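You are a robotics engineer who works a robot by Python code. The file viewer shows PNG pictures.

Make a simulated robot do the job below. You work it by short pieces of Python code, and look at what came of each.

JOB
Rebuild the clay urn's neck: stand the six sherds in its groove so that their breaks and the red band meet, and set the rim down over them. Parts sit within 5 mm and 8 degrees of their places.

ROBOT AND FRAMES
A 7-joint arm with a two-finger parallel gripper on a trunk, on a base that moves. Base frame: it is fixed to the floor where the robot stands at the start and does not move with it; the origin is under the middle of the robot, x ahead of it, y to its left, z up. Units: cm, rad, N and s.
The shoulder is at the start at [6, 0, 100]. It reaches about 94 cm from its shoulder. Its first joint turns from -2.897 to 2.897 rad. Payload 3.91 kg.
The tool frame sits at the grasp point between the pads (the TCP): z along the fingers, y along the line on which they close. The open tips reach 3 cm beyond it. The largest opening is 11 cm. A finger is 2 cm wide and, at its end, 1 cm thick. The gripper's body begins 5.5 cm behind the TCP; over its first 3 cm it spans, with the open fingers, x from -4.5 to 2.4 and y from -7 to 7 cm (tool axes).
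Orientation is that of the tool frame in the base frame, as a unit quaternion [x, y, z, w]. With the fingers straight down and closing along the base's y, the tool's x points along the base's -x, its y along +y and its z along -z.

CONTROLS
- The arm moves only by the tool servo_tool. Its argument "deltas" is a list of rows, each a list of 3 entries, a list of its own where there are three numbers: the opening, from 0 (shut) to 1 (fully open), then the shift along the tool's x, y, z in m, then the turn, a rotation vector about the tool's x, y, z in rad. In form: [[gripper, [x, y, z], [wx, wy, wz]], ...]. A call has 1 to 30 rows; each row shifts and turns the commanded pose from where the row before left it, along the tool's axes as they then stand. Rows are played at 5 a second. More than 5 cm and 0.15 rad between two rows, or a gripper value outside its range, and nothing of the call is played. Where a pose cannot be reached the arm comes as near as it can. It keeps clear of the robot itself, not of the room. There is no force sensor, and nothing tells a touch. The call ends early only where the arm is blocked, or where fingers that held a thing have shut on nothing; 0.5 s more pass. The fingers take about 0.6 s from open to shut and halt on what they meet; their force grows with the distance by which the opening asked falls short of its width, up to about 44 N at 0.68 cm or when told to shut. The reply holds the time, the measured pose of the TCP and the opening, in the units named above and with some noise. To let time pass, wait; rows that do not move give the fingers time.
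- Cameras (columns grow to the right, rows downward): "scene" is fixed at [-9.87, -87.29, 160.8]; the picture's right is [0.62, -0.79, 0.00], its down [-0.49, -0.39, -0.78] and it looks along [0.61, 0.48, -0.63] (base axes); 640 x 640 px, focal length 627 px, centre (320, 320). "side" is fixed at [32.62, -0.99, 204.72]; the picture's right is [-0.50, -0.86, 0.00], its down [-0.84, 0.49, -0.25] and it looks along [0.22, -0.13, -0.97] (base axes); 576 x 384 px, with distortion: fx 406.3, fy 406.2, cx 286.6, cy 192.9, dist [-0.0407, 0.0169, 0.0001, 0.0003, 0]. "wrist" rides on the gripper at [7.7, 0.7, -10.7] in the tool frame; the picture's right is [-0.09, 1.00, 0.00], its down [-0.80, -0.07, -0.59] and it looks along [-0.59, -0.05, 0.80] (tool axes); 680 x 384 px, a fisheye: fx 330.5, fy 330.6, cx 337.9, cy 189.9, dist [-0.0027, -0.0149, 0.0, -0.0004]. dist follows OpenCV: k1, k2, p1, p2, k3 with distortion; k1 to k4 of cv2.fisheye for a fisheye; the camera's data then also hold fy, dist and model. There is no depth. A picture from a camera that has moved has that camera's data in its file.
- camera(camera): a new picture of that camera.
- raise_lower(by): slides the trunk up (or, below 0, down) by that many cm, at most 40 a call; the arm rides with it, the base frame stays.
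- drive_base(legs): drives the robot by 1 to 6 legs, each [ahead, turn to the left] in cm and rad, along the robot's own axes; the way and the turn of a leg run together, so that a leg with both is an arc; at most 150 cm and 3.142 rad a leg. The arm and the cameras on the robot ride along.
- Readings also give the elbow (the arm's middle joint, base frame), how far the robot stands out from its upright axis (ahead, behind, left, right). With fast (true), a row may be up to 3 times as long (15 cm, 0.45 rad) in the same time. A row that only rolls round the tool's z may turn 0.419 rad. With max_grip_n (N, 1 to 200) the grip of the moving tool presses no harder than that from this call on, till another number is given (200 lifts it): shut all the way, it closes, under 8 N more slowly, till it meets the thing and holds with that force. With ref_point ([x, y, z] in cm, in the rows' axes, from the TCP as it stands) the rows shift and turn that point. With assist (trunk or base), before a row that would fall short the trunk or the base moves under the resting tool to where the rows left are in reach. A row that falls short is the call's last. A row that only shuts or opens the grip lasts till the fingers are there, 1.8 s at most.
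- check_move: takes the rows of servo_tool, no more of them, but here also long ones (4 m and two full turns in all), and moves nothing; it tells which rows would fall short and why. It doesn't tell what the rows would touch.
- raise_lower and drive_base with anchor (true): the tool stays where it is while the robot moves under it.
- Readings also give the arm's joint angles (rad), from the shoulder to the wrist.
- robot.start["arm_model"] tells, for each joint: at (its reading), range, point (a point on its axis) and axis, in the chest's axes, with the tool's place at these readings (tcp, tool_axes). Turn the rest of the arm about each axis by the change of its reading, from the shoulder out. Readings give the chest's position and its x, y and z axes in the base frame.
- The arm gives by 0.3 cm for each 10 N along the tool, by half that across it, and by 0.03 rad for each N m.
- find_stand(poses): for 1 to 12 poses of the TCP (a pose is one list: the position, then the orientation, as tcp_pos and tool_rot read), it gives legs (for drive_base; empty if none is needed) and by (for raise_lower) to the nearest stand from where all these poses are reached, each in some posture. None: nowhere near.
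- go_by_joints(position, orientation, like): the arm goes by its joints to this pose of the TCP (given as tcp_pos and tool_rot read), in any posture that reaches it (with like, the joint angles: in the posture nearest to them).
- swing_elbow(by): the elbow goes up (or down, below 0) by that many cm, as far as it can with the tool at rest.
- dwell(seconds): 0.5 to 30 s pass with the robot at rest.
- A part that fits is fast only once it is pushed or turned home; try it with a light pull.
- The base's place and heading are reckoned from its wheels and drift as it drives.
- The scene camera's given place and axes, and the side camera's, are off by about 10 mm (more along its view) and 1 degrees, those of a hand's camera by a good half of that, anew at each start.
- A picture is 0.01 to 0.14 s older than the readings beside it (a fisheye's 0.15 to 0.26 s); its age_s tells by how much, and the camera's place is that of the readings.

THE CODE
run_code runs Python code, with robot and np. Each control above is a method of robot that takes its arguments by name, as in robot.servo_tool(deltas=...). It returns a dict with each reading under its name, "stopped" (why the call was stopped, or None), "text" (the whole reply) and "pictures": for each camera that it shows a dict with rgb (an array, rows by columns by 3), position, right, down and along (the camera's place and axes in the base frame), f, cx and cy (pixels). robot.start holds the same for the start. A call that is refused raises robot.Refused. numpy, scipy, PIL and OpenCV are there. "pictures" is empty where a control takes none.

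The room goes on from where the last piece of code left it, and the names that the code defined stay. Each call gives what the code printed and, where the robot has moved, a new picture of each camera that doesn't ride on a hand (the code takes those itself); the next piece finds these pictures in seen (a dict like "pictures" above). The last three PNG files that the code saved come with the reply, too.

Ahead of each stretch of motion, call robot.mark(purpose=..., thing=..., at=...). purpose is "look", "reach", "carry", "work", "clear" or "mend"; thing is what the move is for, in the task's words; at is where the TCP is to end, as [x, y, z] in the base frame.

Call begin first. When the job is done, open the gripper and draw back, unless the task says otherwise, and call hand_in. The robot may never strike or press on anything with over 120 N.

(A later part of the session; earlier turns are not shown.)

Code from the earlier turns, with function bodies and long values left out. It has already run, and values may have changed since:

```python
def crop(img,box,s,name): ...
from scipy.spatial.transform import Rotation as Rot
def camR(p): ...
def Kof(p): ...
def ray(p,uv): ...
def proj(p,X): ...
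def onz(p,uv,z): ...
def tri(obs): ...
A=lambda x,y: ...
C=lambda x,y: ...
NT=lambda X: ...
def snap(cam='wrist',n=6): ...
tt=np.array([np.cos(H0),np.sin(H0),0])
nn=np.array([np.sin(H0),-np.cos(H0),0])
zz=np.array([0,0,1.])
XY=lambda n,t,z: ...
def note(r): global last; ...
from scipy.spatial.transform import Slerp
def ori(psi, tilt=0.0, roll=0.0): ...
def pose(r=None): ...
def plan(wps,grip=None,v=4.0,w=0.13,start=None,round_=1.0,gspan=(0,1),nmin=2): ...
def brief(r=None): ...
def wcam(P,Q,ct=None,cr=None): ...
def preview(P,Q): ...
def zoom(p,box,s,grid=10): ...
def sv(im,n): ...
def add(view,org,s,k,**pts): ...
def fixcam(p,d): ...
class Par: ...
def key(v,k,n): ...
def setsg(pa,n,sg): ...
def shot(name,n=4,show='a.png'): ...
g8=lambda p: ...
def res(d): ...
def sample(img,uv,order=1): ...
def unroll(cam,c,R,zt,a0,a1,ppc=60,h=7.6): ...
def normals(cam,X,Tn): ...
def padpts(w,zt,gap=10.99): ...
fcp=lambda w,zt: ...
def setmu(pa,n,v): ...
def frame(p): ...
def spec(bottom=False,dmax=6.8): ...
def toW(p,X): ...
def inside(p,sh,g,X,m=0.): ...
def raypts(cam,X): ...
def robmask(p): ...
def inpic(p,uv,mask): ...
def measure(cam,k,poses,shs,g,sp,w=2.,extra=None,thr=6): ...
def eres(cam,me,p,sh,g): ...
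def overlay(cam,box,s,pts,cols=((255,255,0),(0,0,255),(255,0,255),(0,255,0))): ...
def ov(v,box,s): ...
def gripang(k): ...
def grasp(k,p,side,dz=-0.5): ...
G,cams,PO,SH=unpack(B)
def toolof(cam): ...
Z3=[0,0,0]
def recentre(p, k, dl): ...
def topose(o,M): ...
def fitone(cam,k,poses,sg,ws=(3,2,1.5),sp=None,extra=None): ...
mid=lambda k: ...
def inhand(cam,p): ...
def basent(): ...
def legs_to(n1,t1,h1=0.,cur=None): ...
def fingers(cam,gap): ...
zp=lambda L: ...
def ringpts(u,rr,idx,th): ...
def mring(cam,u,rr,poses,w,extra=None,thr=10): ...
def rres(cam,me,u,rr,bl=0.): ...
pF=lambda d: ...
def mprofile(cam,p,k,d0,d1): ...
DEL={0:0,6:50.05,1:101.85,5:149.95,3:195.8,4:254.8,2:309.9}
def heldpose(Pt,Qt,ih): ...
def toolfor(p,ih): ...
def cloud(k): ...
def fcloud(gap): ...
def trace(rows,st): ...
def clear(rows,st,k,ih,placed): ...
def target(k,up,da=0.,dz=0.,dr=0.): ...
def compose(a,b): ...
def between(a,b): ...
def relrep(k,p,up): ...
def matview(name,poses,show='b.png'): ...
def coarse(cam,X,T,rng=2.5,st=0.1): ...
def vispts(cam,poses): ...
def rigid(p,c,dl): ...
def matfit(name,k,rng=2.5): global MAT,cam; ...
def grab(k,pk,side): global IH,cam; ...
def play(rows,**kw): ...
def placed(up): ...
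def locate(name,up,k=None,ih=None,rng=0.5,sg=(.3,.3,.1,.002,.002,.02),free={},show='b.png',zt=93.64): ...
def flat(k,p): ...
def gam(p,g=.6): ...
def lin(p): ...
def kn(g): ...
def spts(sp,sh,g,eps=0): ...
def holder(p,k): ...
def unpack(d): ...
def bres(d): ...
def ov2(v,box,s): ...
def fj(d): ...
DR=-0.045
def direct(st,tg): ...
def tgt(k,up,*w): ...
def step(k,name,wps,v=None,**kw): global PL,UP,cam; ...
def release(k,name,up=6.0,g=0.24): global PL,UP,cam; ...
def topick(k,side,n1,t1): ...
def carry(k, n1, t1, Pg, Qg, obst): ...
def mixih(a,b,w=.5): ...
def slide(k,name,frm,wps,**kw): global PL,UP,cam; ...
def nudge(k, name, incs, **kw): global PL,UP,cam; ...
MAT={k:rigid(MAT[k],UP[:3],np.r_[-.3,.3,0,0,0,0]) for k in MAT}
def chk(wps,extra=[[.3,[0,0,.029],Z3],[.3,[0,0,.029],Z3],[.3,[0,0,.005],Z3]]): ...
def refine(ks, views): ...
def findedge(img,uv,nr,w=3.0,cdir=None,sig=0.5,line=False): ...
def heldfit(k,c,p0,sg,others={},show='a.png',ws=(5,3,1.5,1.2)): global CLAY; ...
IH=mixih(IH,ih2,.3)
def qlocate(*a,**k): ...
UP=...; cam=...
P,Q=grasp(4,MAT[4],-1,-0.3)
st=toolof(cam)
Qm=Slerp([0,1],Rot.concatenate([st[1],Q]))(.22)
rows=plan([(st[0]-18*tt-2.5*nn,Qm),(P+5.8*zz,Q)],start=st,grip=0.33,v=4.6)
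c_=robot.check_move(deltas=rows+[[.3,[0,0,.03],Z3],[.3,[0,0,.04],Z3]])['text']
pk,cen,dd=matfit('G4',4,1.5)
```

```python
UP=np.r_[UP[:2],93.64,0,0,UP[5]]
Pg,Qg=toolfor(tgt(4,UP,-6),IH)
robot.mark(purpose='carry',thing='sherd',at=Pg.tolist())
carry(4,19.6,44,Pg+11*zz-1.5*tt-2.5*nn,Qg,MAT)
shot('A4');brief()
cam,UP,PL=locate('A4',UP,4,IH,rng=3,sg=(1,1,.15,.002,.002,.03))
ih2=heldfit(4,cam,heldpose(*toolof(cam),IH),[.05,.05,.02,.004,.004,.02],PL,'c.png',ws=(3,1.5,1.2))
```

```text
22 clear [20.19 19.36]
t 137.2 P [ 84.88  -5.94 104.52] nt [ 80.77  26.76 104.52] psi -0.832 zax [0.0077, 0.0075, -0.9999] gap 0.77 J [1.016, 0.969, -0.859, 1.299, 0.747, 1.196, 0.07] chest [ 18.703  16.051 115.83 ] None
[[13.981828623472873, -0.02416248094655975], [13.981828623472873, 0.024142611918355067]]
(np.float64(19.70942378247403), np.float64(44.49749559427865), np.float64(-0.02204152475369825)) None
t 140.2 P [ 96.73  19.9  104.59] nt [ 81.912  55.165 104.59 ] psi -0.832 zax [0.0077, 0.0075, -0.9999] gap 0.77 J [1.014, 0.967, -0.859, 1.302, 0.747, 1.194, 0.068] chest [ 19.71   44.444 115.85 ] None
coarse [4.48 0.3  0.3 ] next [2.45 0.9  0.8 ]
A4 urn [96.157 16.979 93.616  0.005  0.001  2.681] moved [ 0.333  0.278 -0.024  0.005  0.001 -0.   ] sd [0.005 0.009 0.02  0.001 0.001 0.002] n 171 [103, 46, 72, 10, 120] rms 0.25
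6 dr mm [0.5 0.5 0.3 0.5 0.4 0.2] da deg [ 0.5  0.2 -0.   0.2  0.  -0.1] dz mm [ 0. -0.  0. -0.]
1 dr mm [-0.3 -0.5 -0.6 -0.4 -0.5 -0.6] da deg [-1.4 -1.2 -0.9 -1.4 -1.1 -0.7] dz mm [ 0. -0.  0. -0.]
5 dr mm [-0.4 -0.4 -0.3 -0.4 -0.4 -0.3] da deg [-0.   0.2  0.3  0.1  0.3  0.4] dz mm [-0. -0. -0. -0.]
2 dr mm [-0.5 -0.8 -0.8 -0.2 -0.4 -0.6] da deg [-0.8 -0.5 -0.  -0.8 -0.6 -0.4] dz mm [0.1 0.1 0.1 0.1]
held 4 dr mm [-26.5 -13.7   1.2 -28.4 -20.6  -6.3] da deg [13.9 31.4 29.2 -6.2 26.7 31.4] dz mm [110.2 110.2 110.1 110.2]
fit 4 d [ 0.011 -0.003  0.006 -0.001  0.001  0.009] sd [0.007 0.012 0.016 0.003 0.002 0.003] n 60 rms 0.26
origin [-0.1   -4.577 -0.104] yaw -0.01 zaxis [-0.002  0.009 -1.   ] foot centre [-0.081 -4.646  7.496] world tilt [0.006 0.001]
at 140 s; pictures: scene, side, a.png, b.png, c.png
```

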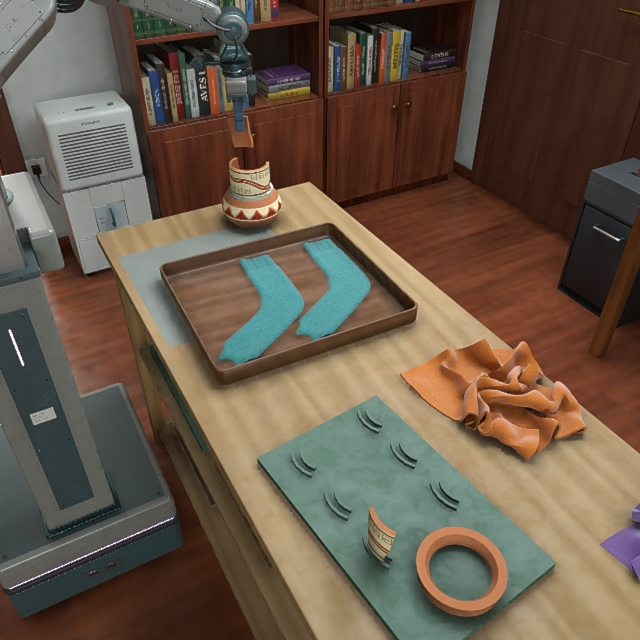

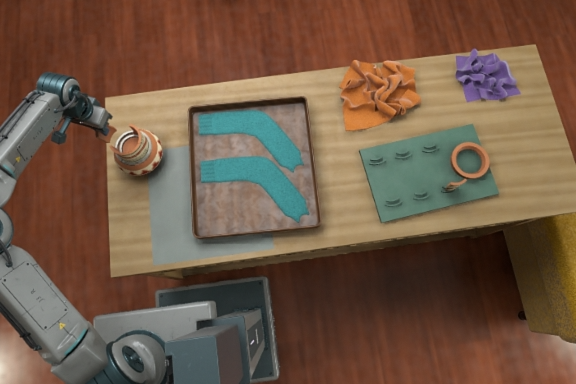

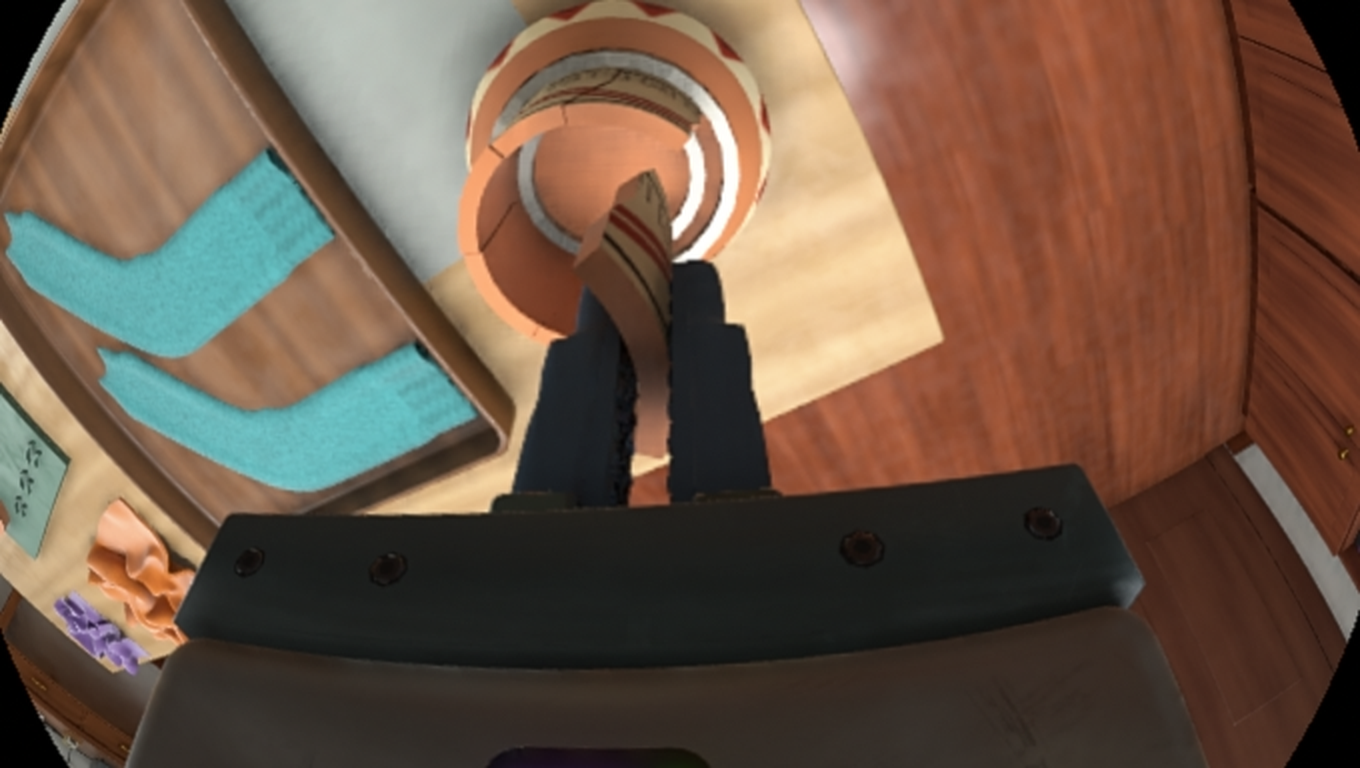

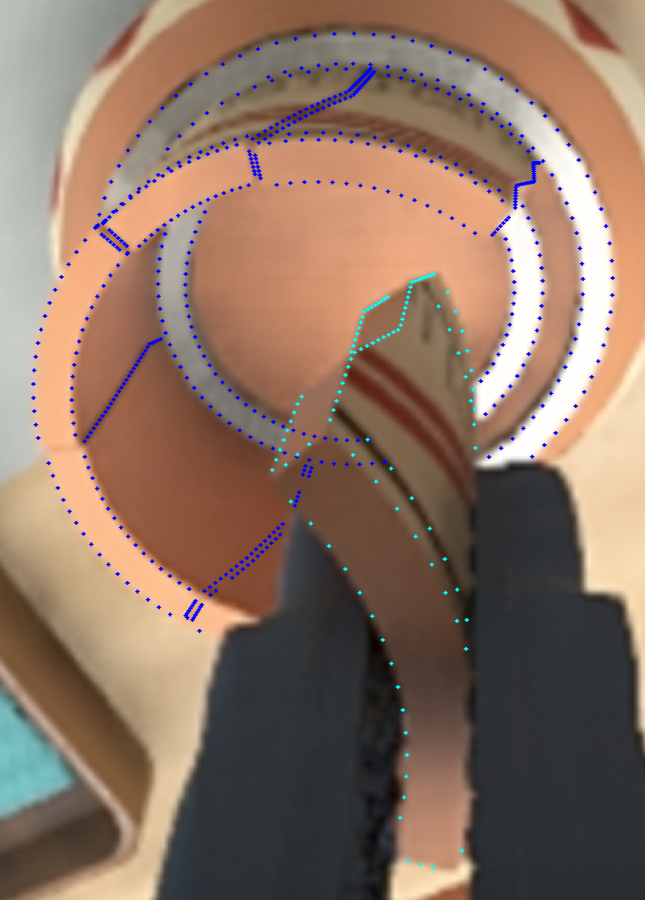

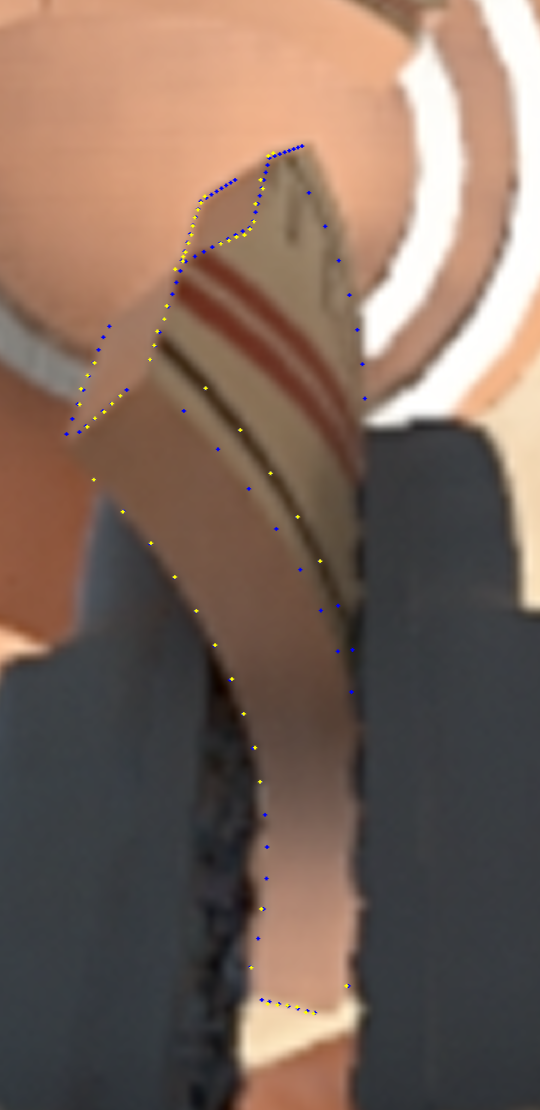

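```python
IH=mixih(IH,ih2,.5)
UP=np.r_[UP[:3],UP[3]*.5,UP[4]*.5,UP[5]]
wps=[(-8,8.7,0),(-6,2.4,DR),(-5,1.1,DR)];vv=[2.2,2.2,0.7]
st=toolof(cam);cl=clear(plan([toolfor(tgt(4,UP,*w),IH) for w in wps],start=st,v=vv),st,4,IH,PL);print(cl);assert cl.min()>0.4
step(4,'B4',wps,v=vv)
```

```text
[[2.7  1.77 1.41 1.2  0.95 0.57 0.46 0.42]
 [7.28 6.17 4.65 2.96 1.89 1.78 1.73 1.66]]
clear [0.42 1.66]
t 142.5 P [99.34 20.18 94.47] nt [84.22  56.415 94.47 ] psi -0.819 zax [0.0042, 0.0047, -1.0] gap 0.77 J [1.075, 1.148, -0.766, 1.197, 0.801, 1.091, 0.086] chest [ 19.715  44.457 115.85 ] None
coarse [ 4.69 -0.1   0.05] next [1.78 0.4  0.5 ]
B4 urn [96.072 17.003 93.619  0.003  0.002  2.679] moved [-0.085  0.024  0.003  0.001  0.002 -0.002] sd [0.005 0.007 0.009 0.001 0.001 0.002] n 121 [92, 58, 81, 29, 124] rms 0.20
6 dr mm [0.6 0.5 0.4 0.6 0.5 0.3] da deg [ 0.3  0.  -0.2  0.  -0.2 -0.4] dz mm [ 0. -0.  0. -0.]
1 dr mm [-0.6 -0.6 -0.4 -0.6 -0.5 -0.3] da deg [-1.  -0.7 -0.4 -0.8 -0.4 -0.2] dz mm [-0.  0. -0.  0.]
5 dr mm [-0.4 -0.4 -0.4 -0.4 -0.4 -0.3] da deg [-0.2  0.   0.2  0.   0.2  0.3] dz mm [-0. -0. -0. -0.]
2 dr mm [-0.7 -0.8 -0.8 -0.5 -0.8 -0.8] da deg [-0.7 -0.2  0.2 -0.9 -0.6 -0.2] dz mm [0.1 0.1 0.2 0.1]
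held 4 dr mm [-0.7 -0.9 -0.8 -0.7 -0.9 -0.9] da deg [-5.7 -5.2 -4.6 -5.8 -5.3 -4.7] dz mm [10.1 10.2 10.1 10.2]
at 143 s; pictures: scene, side, b.png
```

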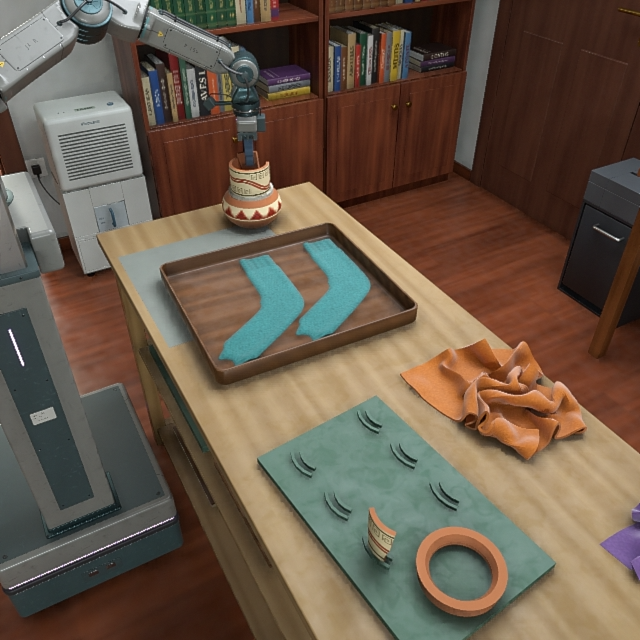

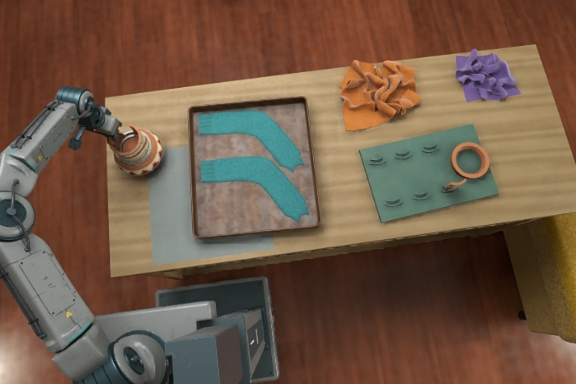

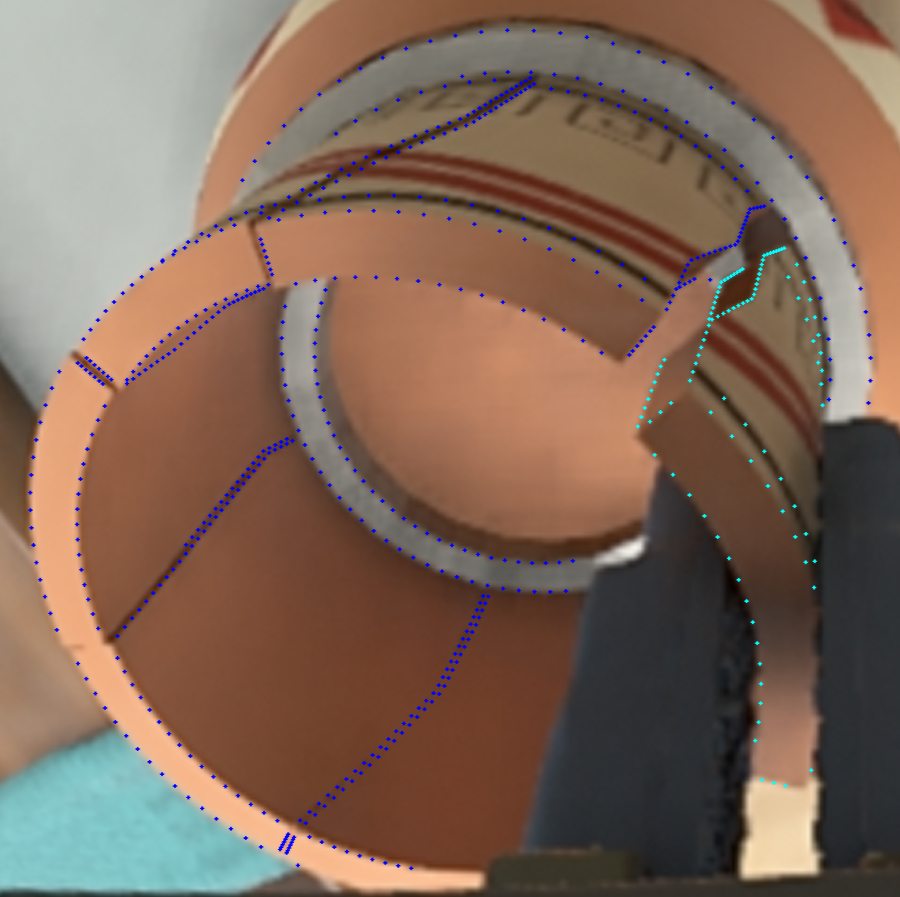

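```python
nudge(4,'C4',[(0,0.15,-1.8),(0,0.2,-1.8),(0,0.5,-0.7),(0,0.4,-1.2)],show=None)
```

```text
t 144.2 P [99.56 20.1  93.99] nt [84.454 56.425 93.99 ] psi -0.821 zax [-0.0029, 0.0034, -1.0] gap 0.77 J [1.077, 1.162, -0.764, 1.185, 0.801, 1.091, 0.094] chest [ 19.697  44.449 115.85 ] None
coarse [4.44 0.05 0.1 ] next [ 1.91 -0.5   0.5 ]
C4 urn [96.115 17.03  93.512  0.001  0.001  2.679] moved [ 0.043  0.028 -0.107 -0.002 -0.001  0.   ] sd [0.005 0.008 0.01  0.001 0.001 0.002] n 114 [86, 49, 81, 18, 126] rms 0.22
6 dr mm [0.6 0.5 0.3 0.6 0.4 0.2] da deg [ 0.3 -0.  -0.2  0.  -0.2 -0.4] dz mm [ 0. -0.  0. -0.]
1 dr mm [-0.6 -0.6 -0.5 -0.6 -0.5 -0.3] da deg [-1.1 -0.7 -0.4 -0.9 -0.5 -0.2] dz mm [-0. -0. -0.  0.]
5 dr mm [-0.5 -0.4 -0.4 -0.4 -0.4 -0.3] da deg [-0.1  0.1  0.3  0.1  0.3  0.4] dz mm [-0. -0. -0. -0.]
2 dr mm [-0.6 -0.7 -0.7 -0.5 -0.7 -0.8] da deg [-0.6 -0.3  0.1 -0.9 -0.6 -0.2] dz mm [0.1 0.1 0.2 0.1]
held 4 dr mm [0.8 0.6 0.3 0.3 0.3 0.2] da deg [-5.3 -5.8 -6.1 -5.  -5.2 -5.4] dz mm [5.1 5.3 5.  5.2]
at 144 s; pictures: scene, side
```

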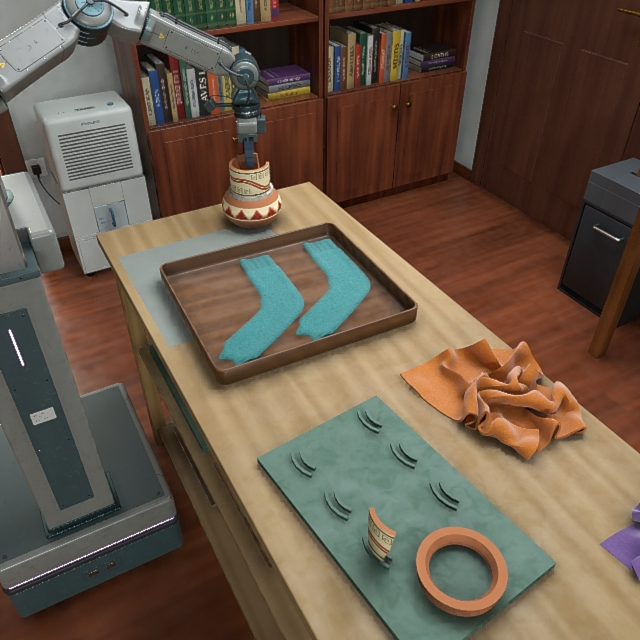

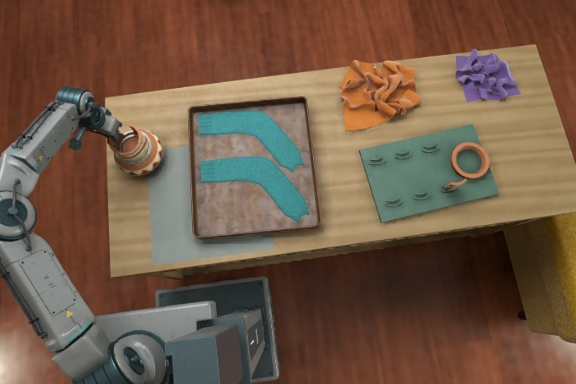

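```python
step(4,'D4',[(-2.5,0.33,-.0),(0.0,0.13,-.02),(0.3,-0.03,-.02)])
```

```text
clear [0.03 1.1 ]
t 145.7 P [98.91 20.43 93.55] nt [83.727 56.483 93.55 ] psi -0.728 zax [0.0134, 0.0013, -0.9999] gap 0.77 J [1.072, 1.143, -0.74, 1.23, 0.796, 1.044, -0.01] chest [ 19.712  44.466 115.85 ] None
coarse [ 4.13 -0.05 -0.1 ] next [1.82 0.25 0.5 ]
D4 urn [96.106 16.937 93.641 -0.     0.002  2.682] moved [-0.009 -0.093  0.129 -0.001  0.001  0.002] sd [0.005 0.009 0.011 0.001 0.001 0.002] n 103 [74, 69, 72, 17, 97] rms 0.19
6 dr mm [0.6 0.6 0.4 0.7 0.5 0.3] da deg [ 0.2 -0.1 -0.4 -0.1 -0.3 -0.5] dz mm [ 0. -0.  0. -0.]
1 dr mm [-0.5 -0.5 -0.4 -0.6 -0.5 -0.3] da deg [-0.9 -0.7 -0.4 -0.8 -0.4 -0.2] dz mm [-0.  0. -0.  0.]
5 dr mm [-0.5 -0.5 -0.4 -0.5 -0.5 -0.4] da deg [-0.2 -0.   0.2 -0.   0.1  0.3] dz mm [-0. -0. -0. -0.]
2 dr mm [-0.4 -0.4 -0.3 -0.5 -0.6 -0.5] da deg [-0.2  0.   0.2 -0.5 -0.2  0.1] dz mm [0.1 0.1 0.1 0.1]
held 4 dr mm [-0.3 -0.   0.2  0.2  0.2  0.2] da deg [ 0.6  0.7  0.6  0.2  0.1 -0. ] dz mm [0.5 0.2 0.5 0.3]
at 146 s; pictures: scene, side, b.png
```

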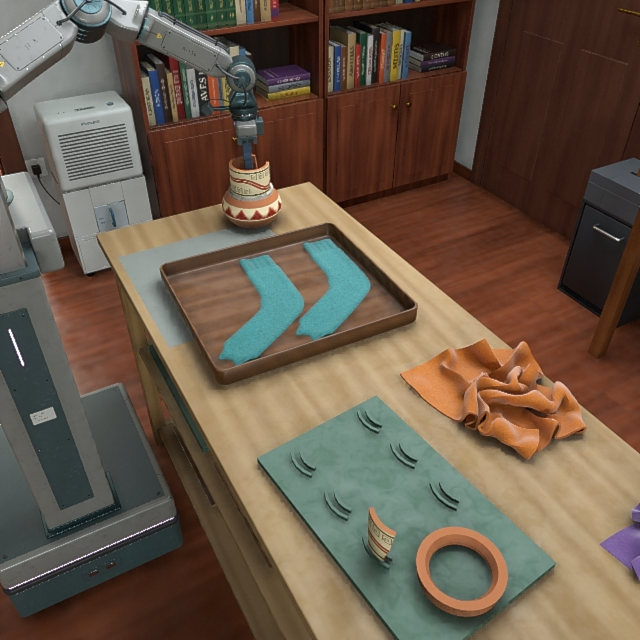

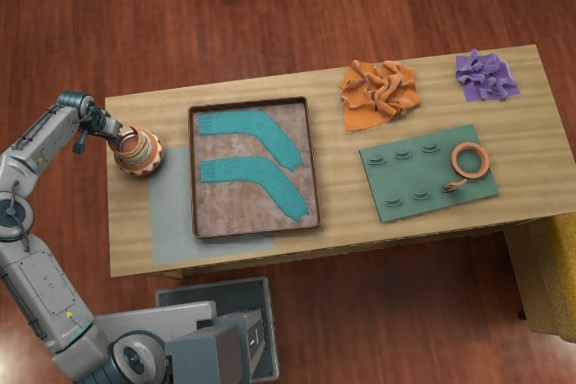

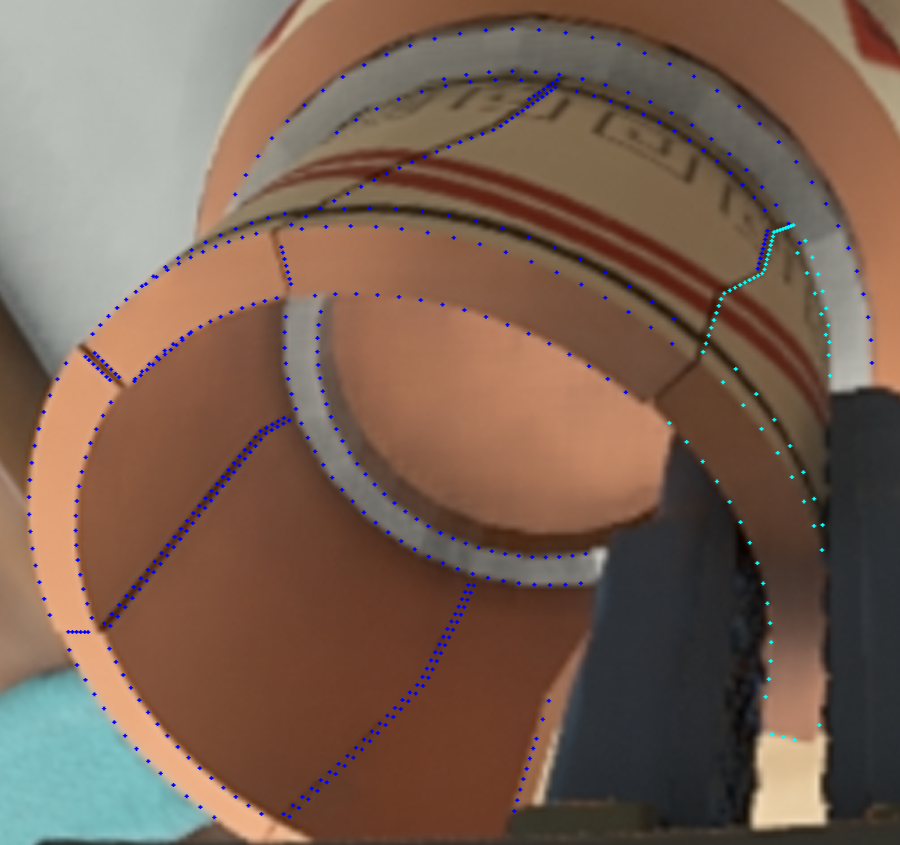

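```python
release(4,'R4',up=7.0)
```

```text
t 147.8 P [ 99.05  20.57 100.38] nt [ 83.803  56.666 100.38 ] psi -0.728 zax [0.0134, 0.0013, -0.9999] gap 2.69 J [1.044, 1.051, -0.801, 1.227, 0.759, 1.148, 0.009] chest [ 19.706  44.453 115.88 ] None
coarse [ 5.88 -0.1   0.15] next [ 2.47 -0.45 -0.5 ]
R4 urn [95.985 17.053 93.575  0.001  0.002  2.679] moved [-0.121  0.117 -0.066  0.001 -0.    -0.003] sd [0.005 0.009 0.014 0.001 0.001 0.002] n 166 [88, 41, 74, 31, 96, 100] rms 0.26
6 dr mm [0.5 0.5 0.4 0.5 0.4 0.3] da deg [ 0.4  0.1 -0.1  0.1 -0.1 -0.3] dz mm [ 0. -0.  0. -0.]
1 dr mm [-0.5 -0.5 -0.4 -0.5 -0.5 -0.3] da deg [-1.1 -0.8 -0.5 -1.  -0.7 -0.4] dz mm [ 0. -0.  0. -0.]
5 dr mm [-0.4 -0.4 -0.3 -0.4 -0.4 -0.3] da deg [-0.1  0.1  0.3  0.1  0.2  0.3] dz mm [-0. -0. -0. -0.]
2 dr mm [-0.4 -0.4 -0.3 -0.3 -0.3 -0.3] da deg [-0.   0.2  0.4 -0.2  0.   0.2] dz mm [0.1 0.  0.1 0.1]
4 dr mm [ 0.5  0.4  0.1 -0.3 -0.2 -0.1] da deg [ 0.3 -0.  -0.2  0.5  0.6  0.8] dz mm [0.1 0.5 0.1 0.3]
at 148 s; pictures: scene, side, b.png
```

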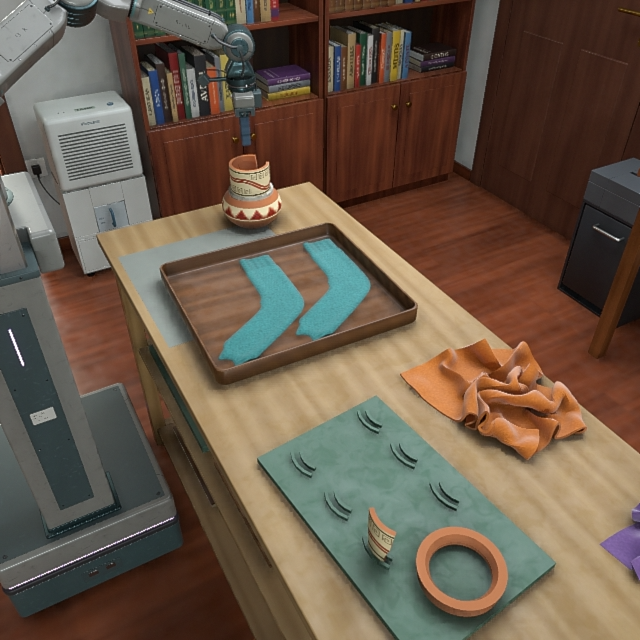

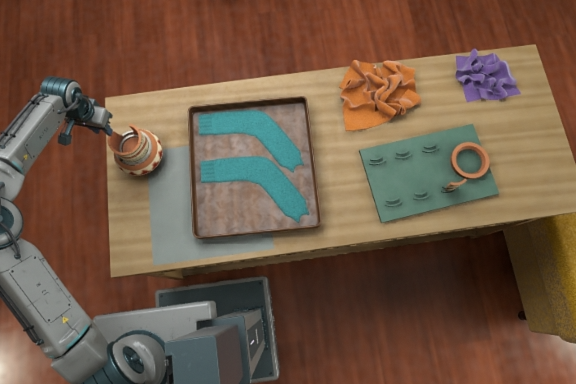

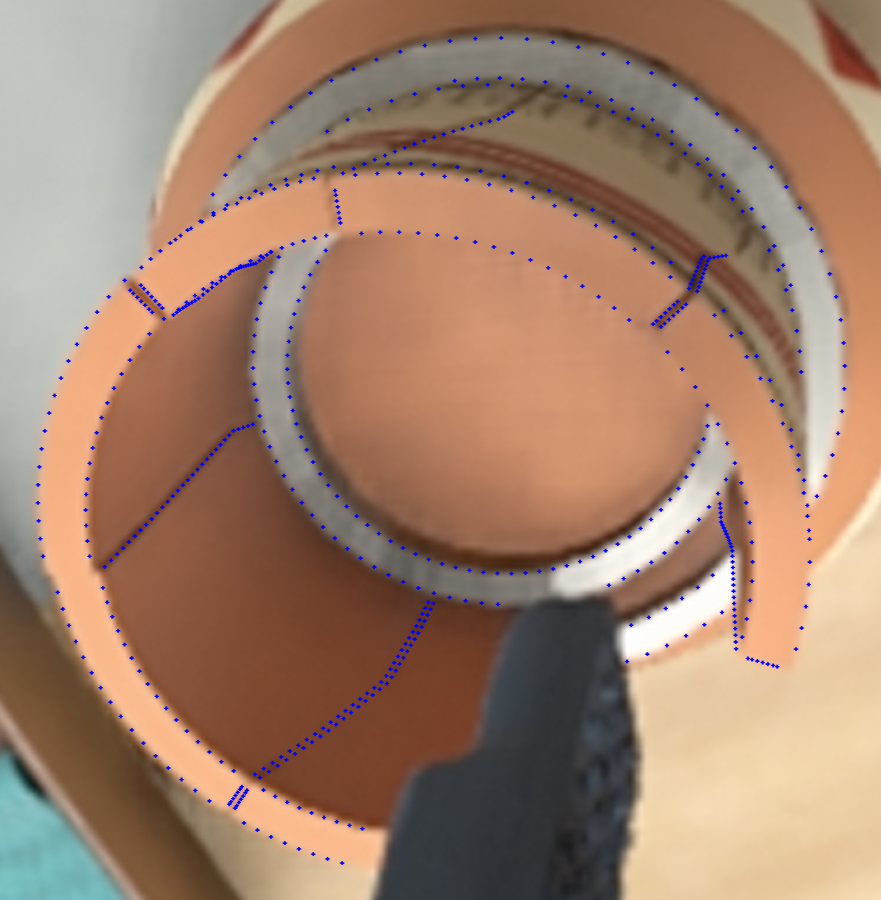

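```python
MAT={k:rigid(MAT[k],UP[:3],np.r_[0.1,0.1,0,0,0,0]) for k in MAT}
rows=topick(3,1,18.6,-3)
play(rows);shot('G3');brief()
pk,cen,dd=matfit('G3',3,2.5)
```

```text
[[-23.73291645894735, -0.0030767490855622727], [-23.73291645894735, 0.00543320572026502]]
(np.float64(18.431338351707563), np.float64(-3.628259440127441), np.float64(-0.023249700658431127)) None
15 every row is in reach
t 155.1 P [ 34.06 -62.82  92.1 ] nt [ 55.377 -45.165  92.1  ] psi -1.899 zax [-0.0056, 0.0009, -1.0] gap 3.57 J [1.932, 1.176, -0.923, 1.431, 1.009, 1.051, -0.017] chest [ 18.433  -3.606 115.76 ] None
coarse [ 5.3  0.  -0.4] next [3.53 0.2  0.1 ]
mat [ 0.016 -0.36  -0.078  0.002  0.002  0.005] [0.009 0.019 0.041 0.002 0.001 0.002] [126] rms 0.22
fit 3 d [-0.     0.001 -0.002  0.     0.    -0.   ] sd [0.005 0.01  0.018 0.001 0.001 0.001] n 128 rms 0.23
at 155 s; pictures: scene, side, a.png, b.png
```

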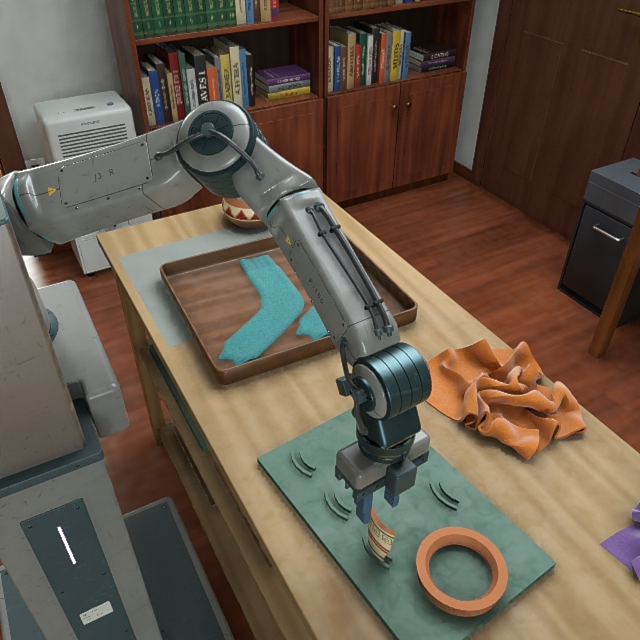

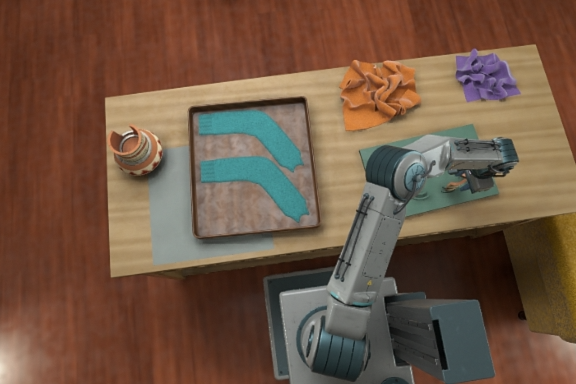

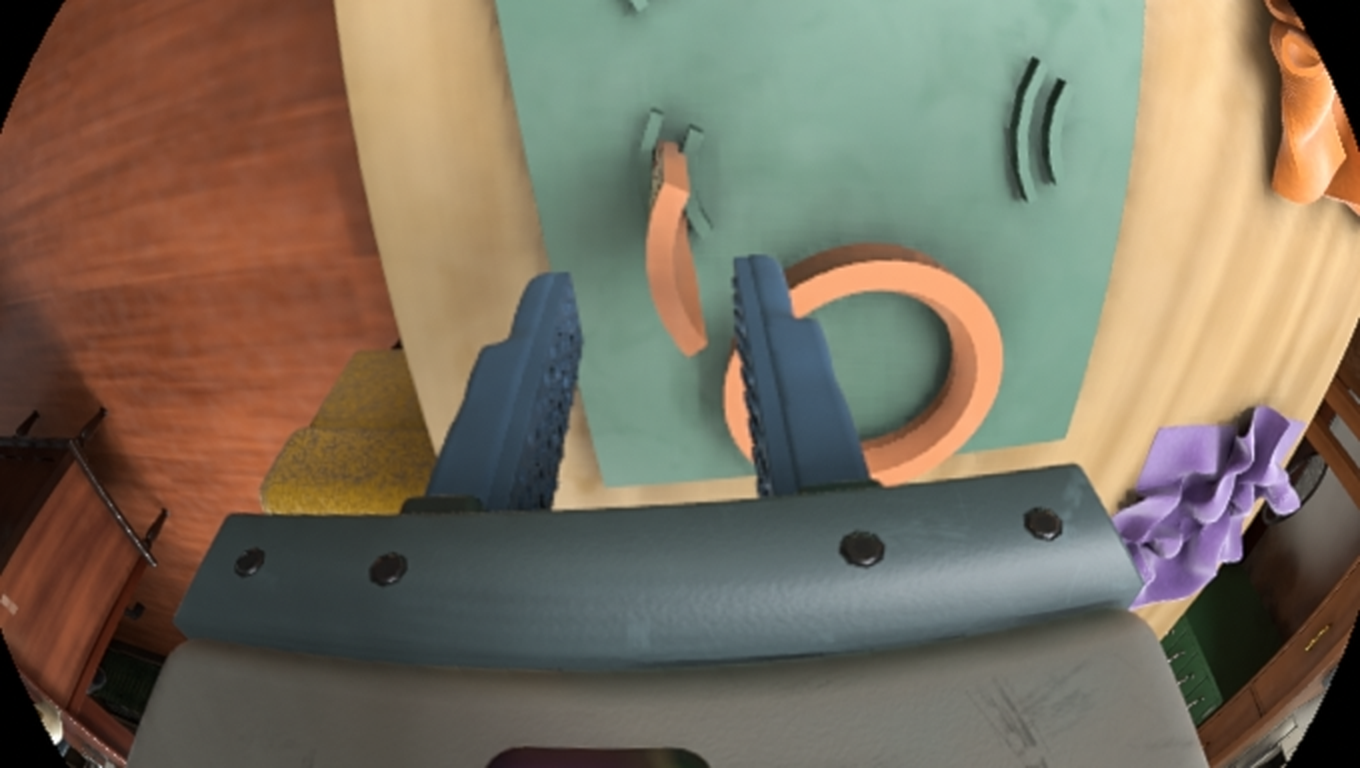

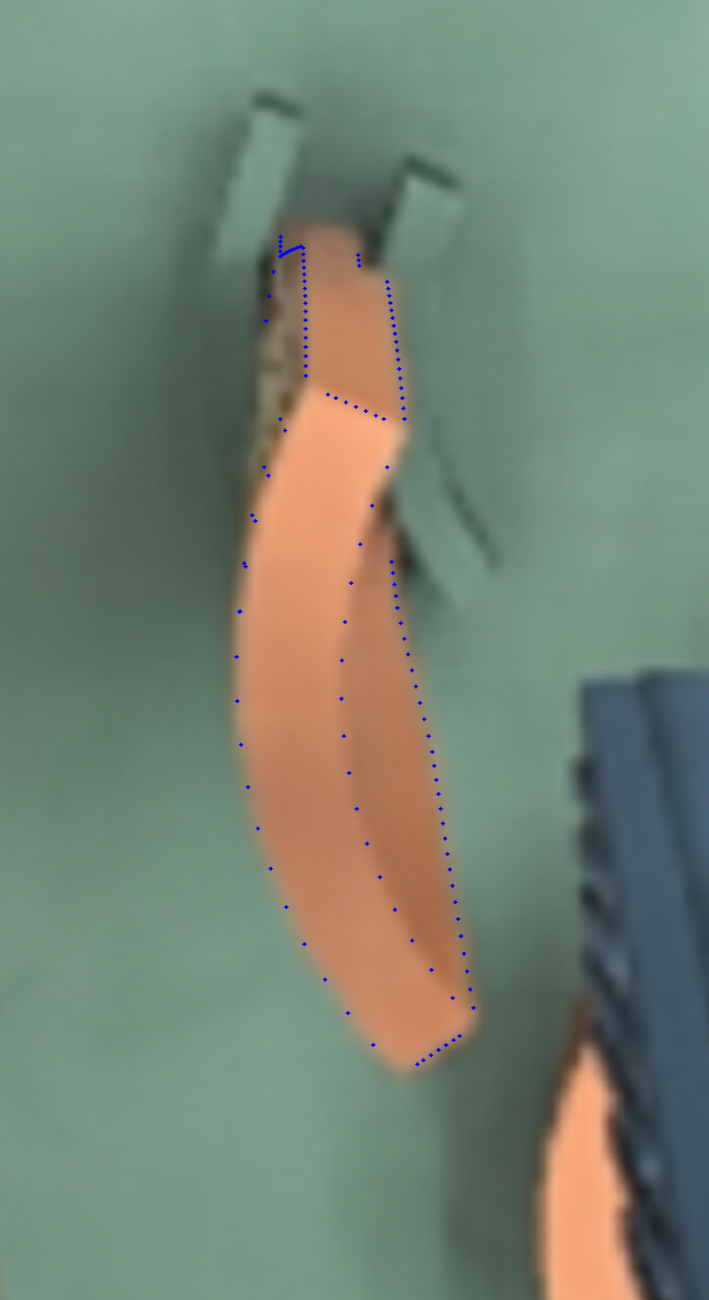

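```python
cG3=cam;pk3=pk.copy()
grab(3,pk,1)
```

```text
t 158.4 P [ 33.96 -63.37  86.36] nt [ 55.493 -45.712  86.36 ] psi -1.897 zax [-0.0016, -0.0012, -1.0] gap 0.79 J [1.979, 1.271, -0.857, 1.374, 1.051, 0.983, -0.026] chest [ 18.424  -3.61  115.77 ] None
exec [ 0.16  -0.202  0.129]
fit 3 d [ 0.214 -0.202  0.046 -0.014 -0.021  0.093] sd [0.016 0.023 0.048 0.003 0.002 0.007] n 39 rms 0.64
origin [ 0.463  4.553 -0.304] yaw 0.109 zaxis [ 0.004 -0.02  -1.   ] foot centre [0.432 4.702 7.294] world tilt [-0.011 -0.02 ]
at 158 s; pictures: scene, side, a.png
```

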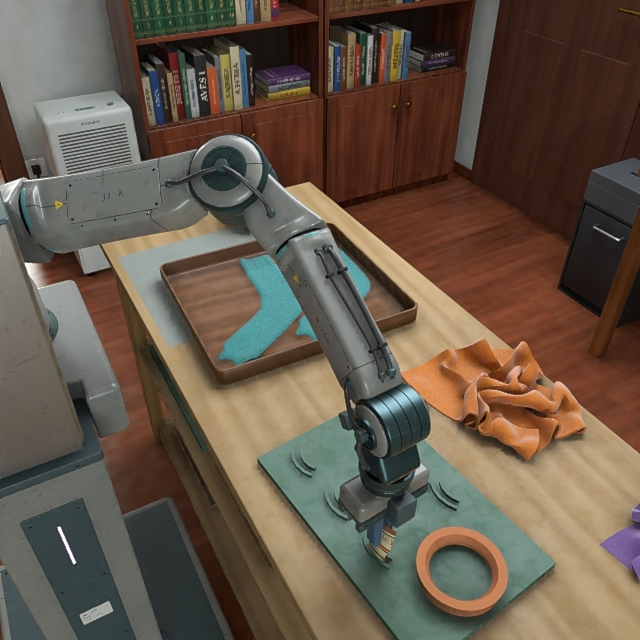

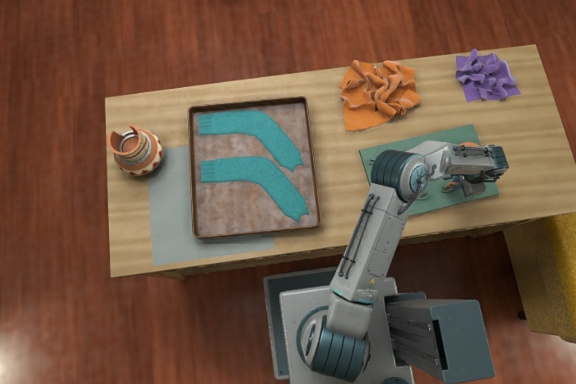

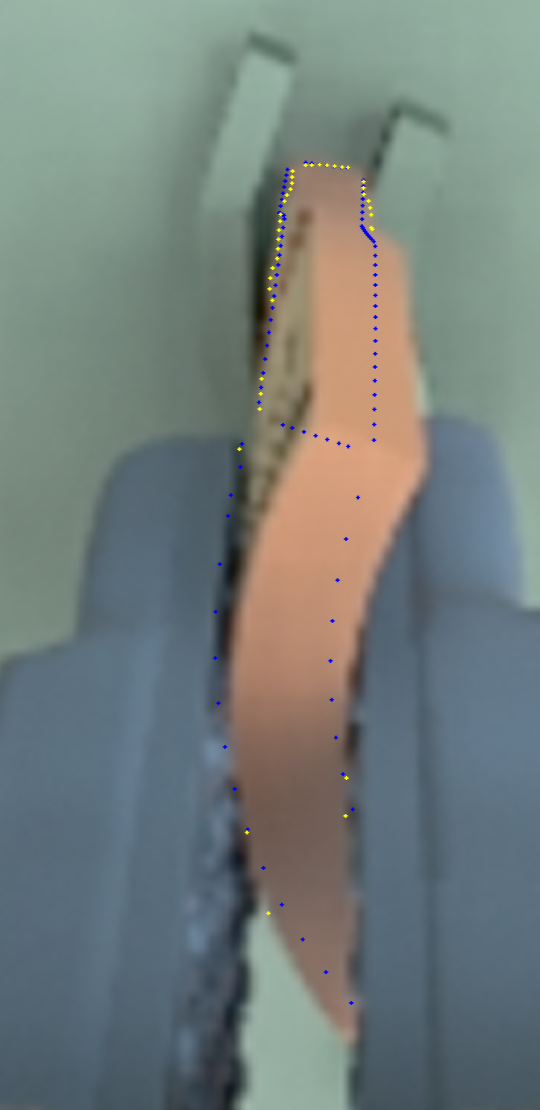

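```python
ih0=(np.array([0.0,4.58,-0.2]),np.array([[0,-1.,0],[-1,0,0],[0,0,-1]]))
p0=heldpose(*toolof(cam),ih0);p0[2]=pk[2]+0.04
IH=heldfit(3,cam,p0,[.15,.15,.06,.005,.005,.03],ws=(6,4,3,1.5,1.2))
```

```text
fit 3 d [-0.027 -0.045  0.026  0.     0.003 -0.013] sd [0.012 0.019 0.044 0.002 0.002 0.003] n 75 rms 0.28
origin [-0.11   4.577 -0.201] yaw -0.013 zaxis [ 0.001  0.003 -1.   ] foot centre [-0.117  4.555  7.399] world tilt [-0.     0.001]
at 158 s; pictures: a.png
```

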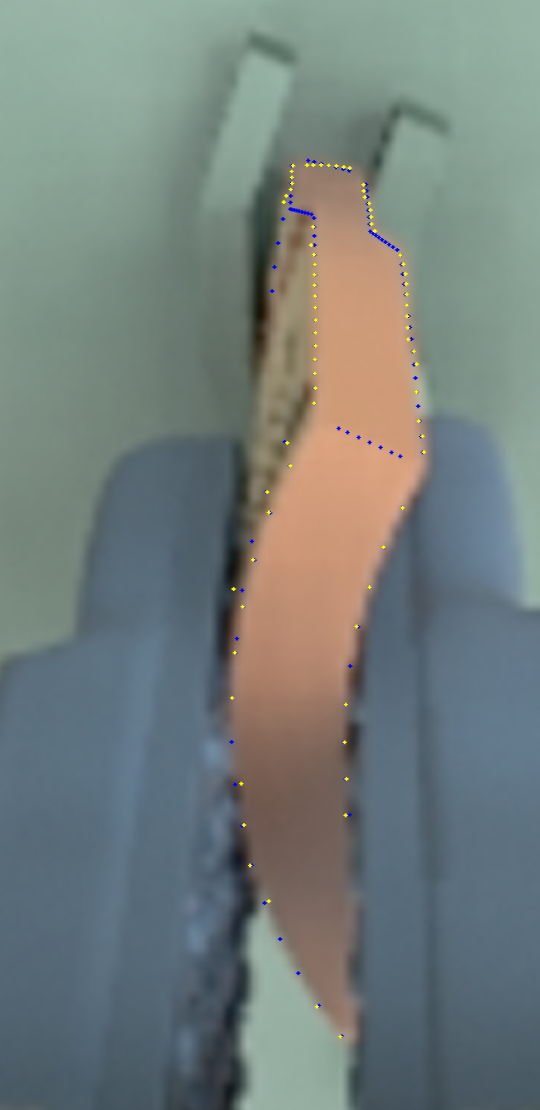

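```python
UP=np.r_[UP[:2],93.64,0,0,UP[5]]
Pg,Qg=toolfor(tgt(3,UP,1.5),IH)
robot.mark(purpose='carry',thing='sherd',at=Pg.tolist())
n1,t1,h1=19.7,43.5,-0.02
n0,t0,h0=basent();Rz=Rot.from_euler('z',h0-h1)
Pn=XY(n0,t0,0)+Rz.apply(Pg+11*zz-3*tt-XY(n1,t1,0));Qn=Rz*Qg;st=toolof(cam)
rz=lambda a:Rot.from_euler('z',a)
P1=st[0]+9*zz+1*tt
rows=plan([(st[0]+2*zz,st[1]),(P1,rz(.3)*st[1]),((P1+Pn)/2,rz(1.8)*st[1]),(Pn,Qn)],start=st,v=[1.2,3.5,4.6,4.6],w=0.14)
print(len(rows));play(rows);brief()
L=legs_to(n1,t1,h1);print(L);r=note(robot.drive_base(legs=L));print(basent(),r['stopped'])
shot('A3');brief()
cam,UP,PL=locate('A3',UP,3,IH,rng=3,sg=(1,1,.15,.002,.002,.03))
ih2=heldfit(3,cam,heldpose(*toolof(cam),IH),[.05,.05,.02,.004,.004,.02],PL,'c.png',ws=(3,1.5,1.2))
```

```text
27
t 164.2 P [ 79.74 -29.57 104.28] nt [ 84.995   2.949 104.28 ] psi 1.421 zax [-0.0015, -0.0013, -1.0] gap 0.78 J [1.368, 0.958, -0.358, 1.051, 0.312, 1.183, -1.962] chest [ 18.444  -3.58  115.78 ] None
[[23.548421489114087, -0.008946080739455261], [23.548421489114087, 0.01188086068209708]]
(np.float64(19.57772241341338), np.float64(45.08123761725416), np.float64(-0.014294524799777886)) None
t 168.1 P [ 99.25  15.39 104.24] nt [ 85.957  51.951 104.24 ] psi 1.426 zax [-0.0015, -0.0013, -1.0] gap 0.78 J [1.368, 0.956, -0.358, 1.054, 0.312, 1.182, -1.96] chest [ 19.574  45.037 115.71 ] None
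coarse [4.7 0.2 0. ] next [2.35 0.2  0.7 ]
A3 urn [96.127 17.049 93.598 -0.003 -0.001  2.68 ] moved [ 0.142 -0.004 -0.042 -0.003 -0.001  0.001] sd [0.007 0.01  0.017 0.001 0.001 0.002] n 159 [64, 95, 74, 127, 64, 47] rms 0.23
6 dr mm [0.5 0.5 0.4 0.5 0.4 0.3] da deg [ 0.5  0.2 -0.   0.3  0.1 -0.1] dz mm [ 0. -0.  0. -0.]
1 dr mm [-0.4 -0.5 -0.5 -0.4 -0.4 -0.3] da deg [-1.  -0.8 -0.5 -0.9 -0.7 -0.5] dz mm [ 0. -0.  0. -0.]
5 dr mm [-0.4 -0.4 -0.3 -0.2 -0.1  0. ] da deg [-0.2  0.   0.2  0.1  0.1  0.1] dz mm [-0. -0. -0. -0.]
2 dr mm [-0.5 -0.4 -0.2 -0.5 -0.5 -0.3] da deg [0.3 0.6 0.8 0.1 0.4 0.6] dz mm [0. 0. 0. 0.]
4 dr mm [0.6 0.5 0.2 0.7 0.6 0.3] da deg [ 0.2 -0.2 -0.4  0.4  0.  -0.3] dz mm [0.1 0.1 0.1 0.1]
held 3 dr mm [ -0.3  -9.7 -16.2  -4.   -9.5 -14.1] da deg [-19.7 -18.   -6.3 -20.  -18.1 -12.6] dz mm [109.3 109.4 109.3 109.3]
fit 3 d [-0.014  0.012  0.006 -0.002  0.008  0.004] sd [0.008 0.014 0.019 0.002 0.002 0.003] n 66 rms 0.45
origin [-0.111  4.571 -0.239] yaw -0.009 zaxis [-0.002 -0.004 -1.   ] foot centre [-0.095  4.604  7.36 ] world tilt [-0.003  0.008]
at 168 s; pictures: scene, side, a.png, b.png, c.png
```

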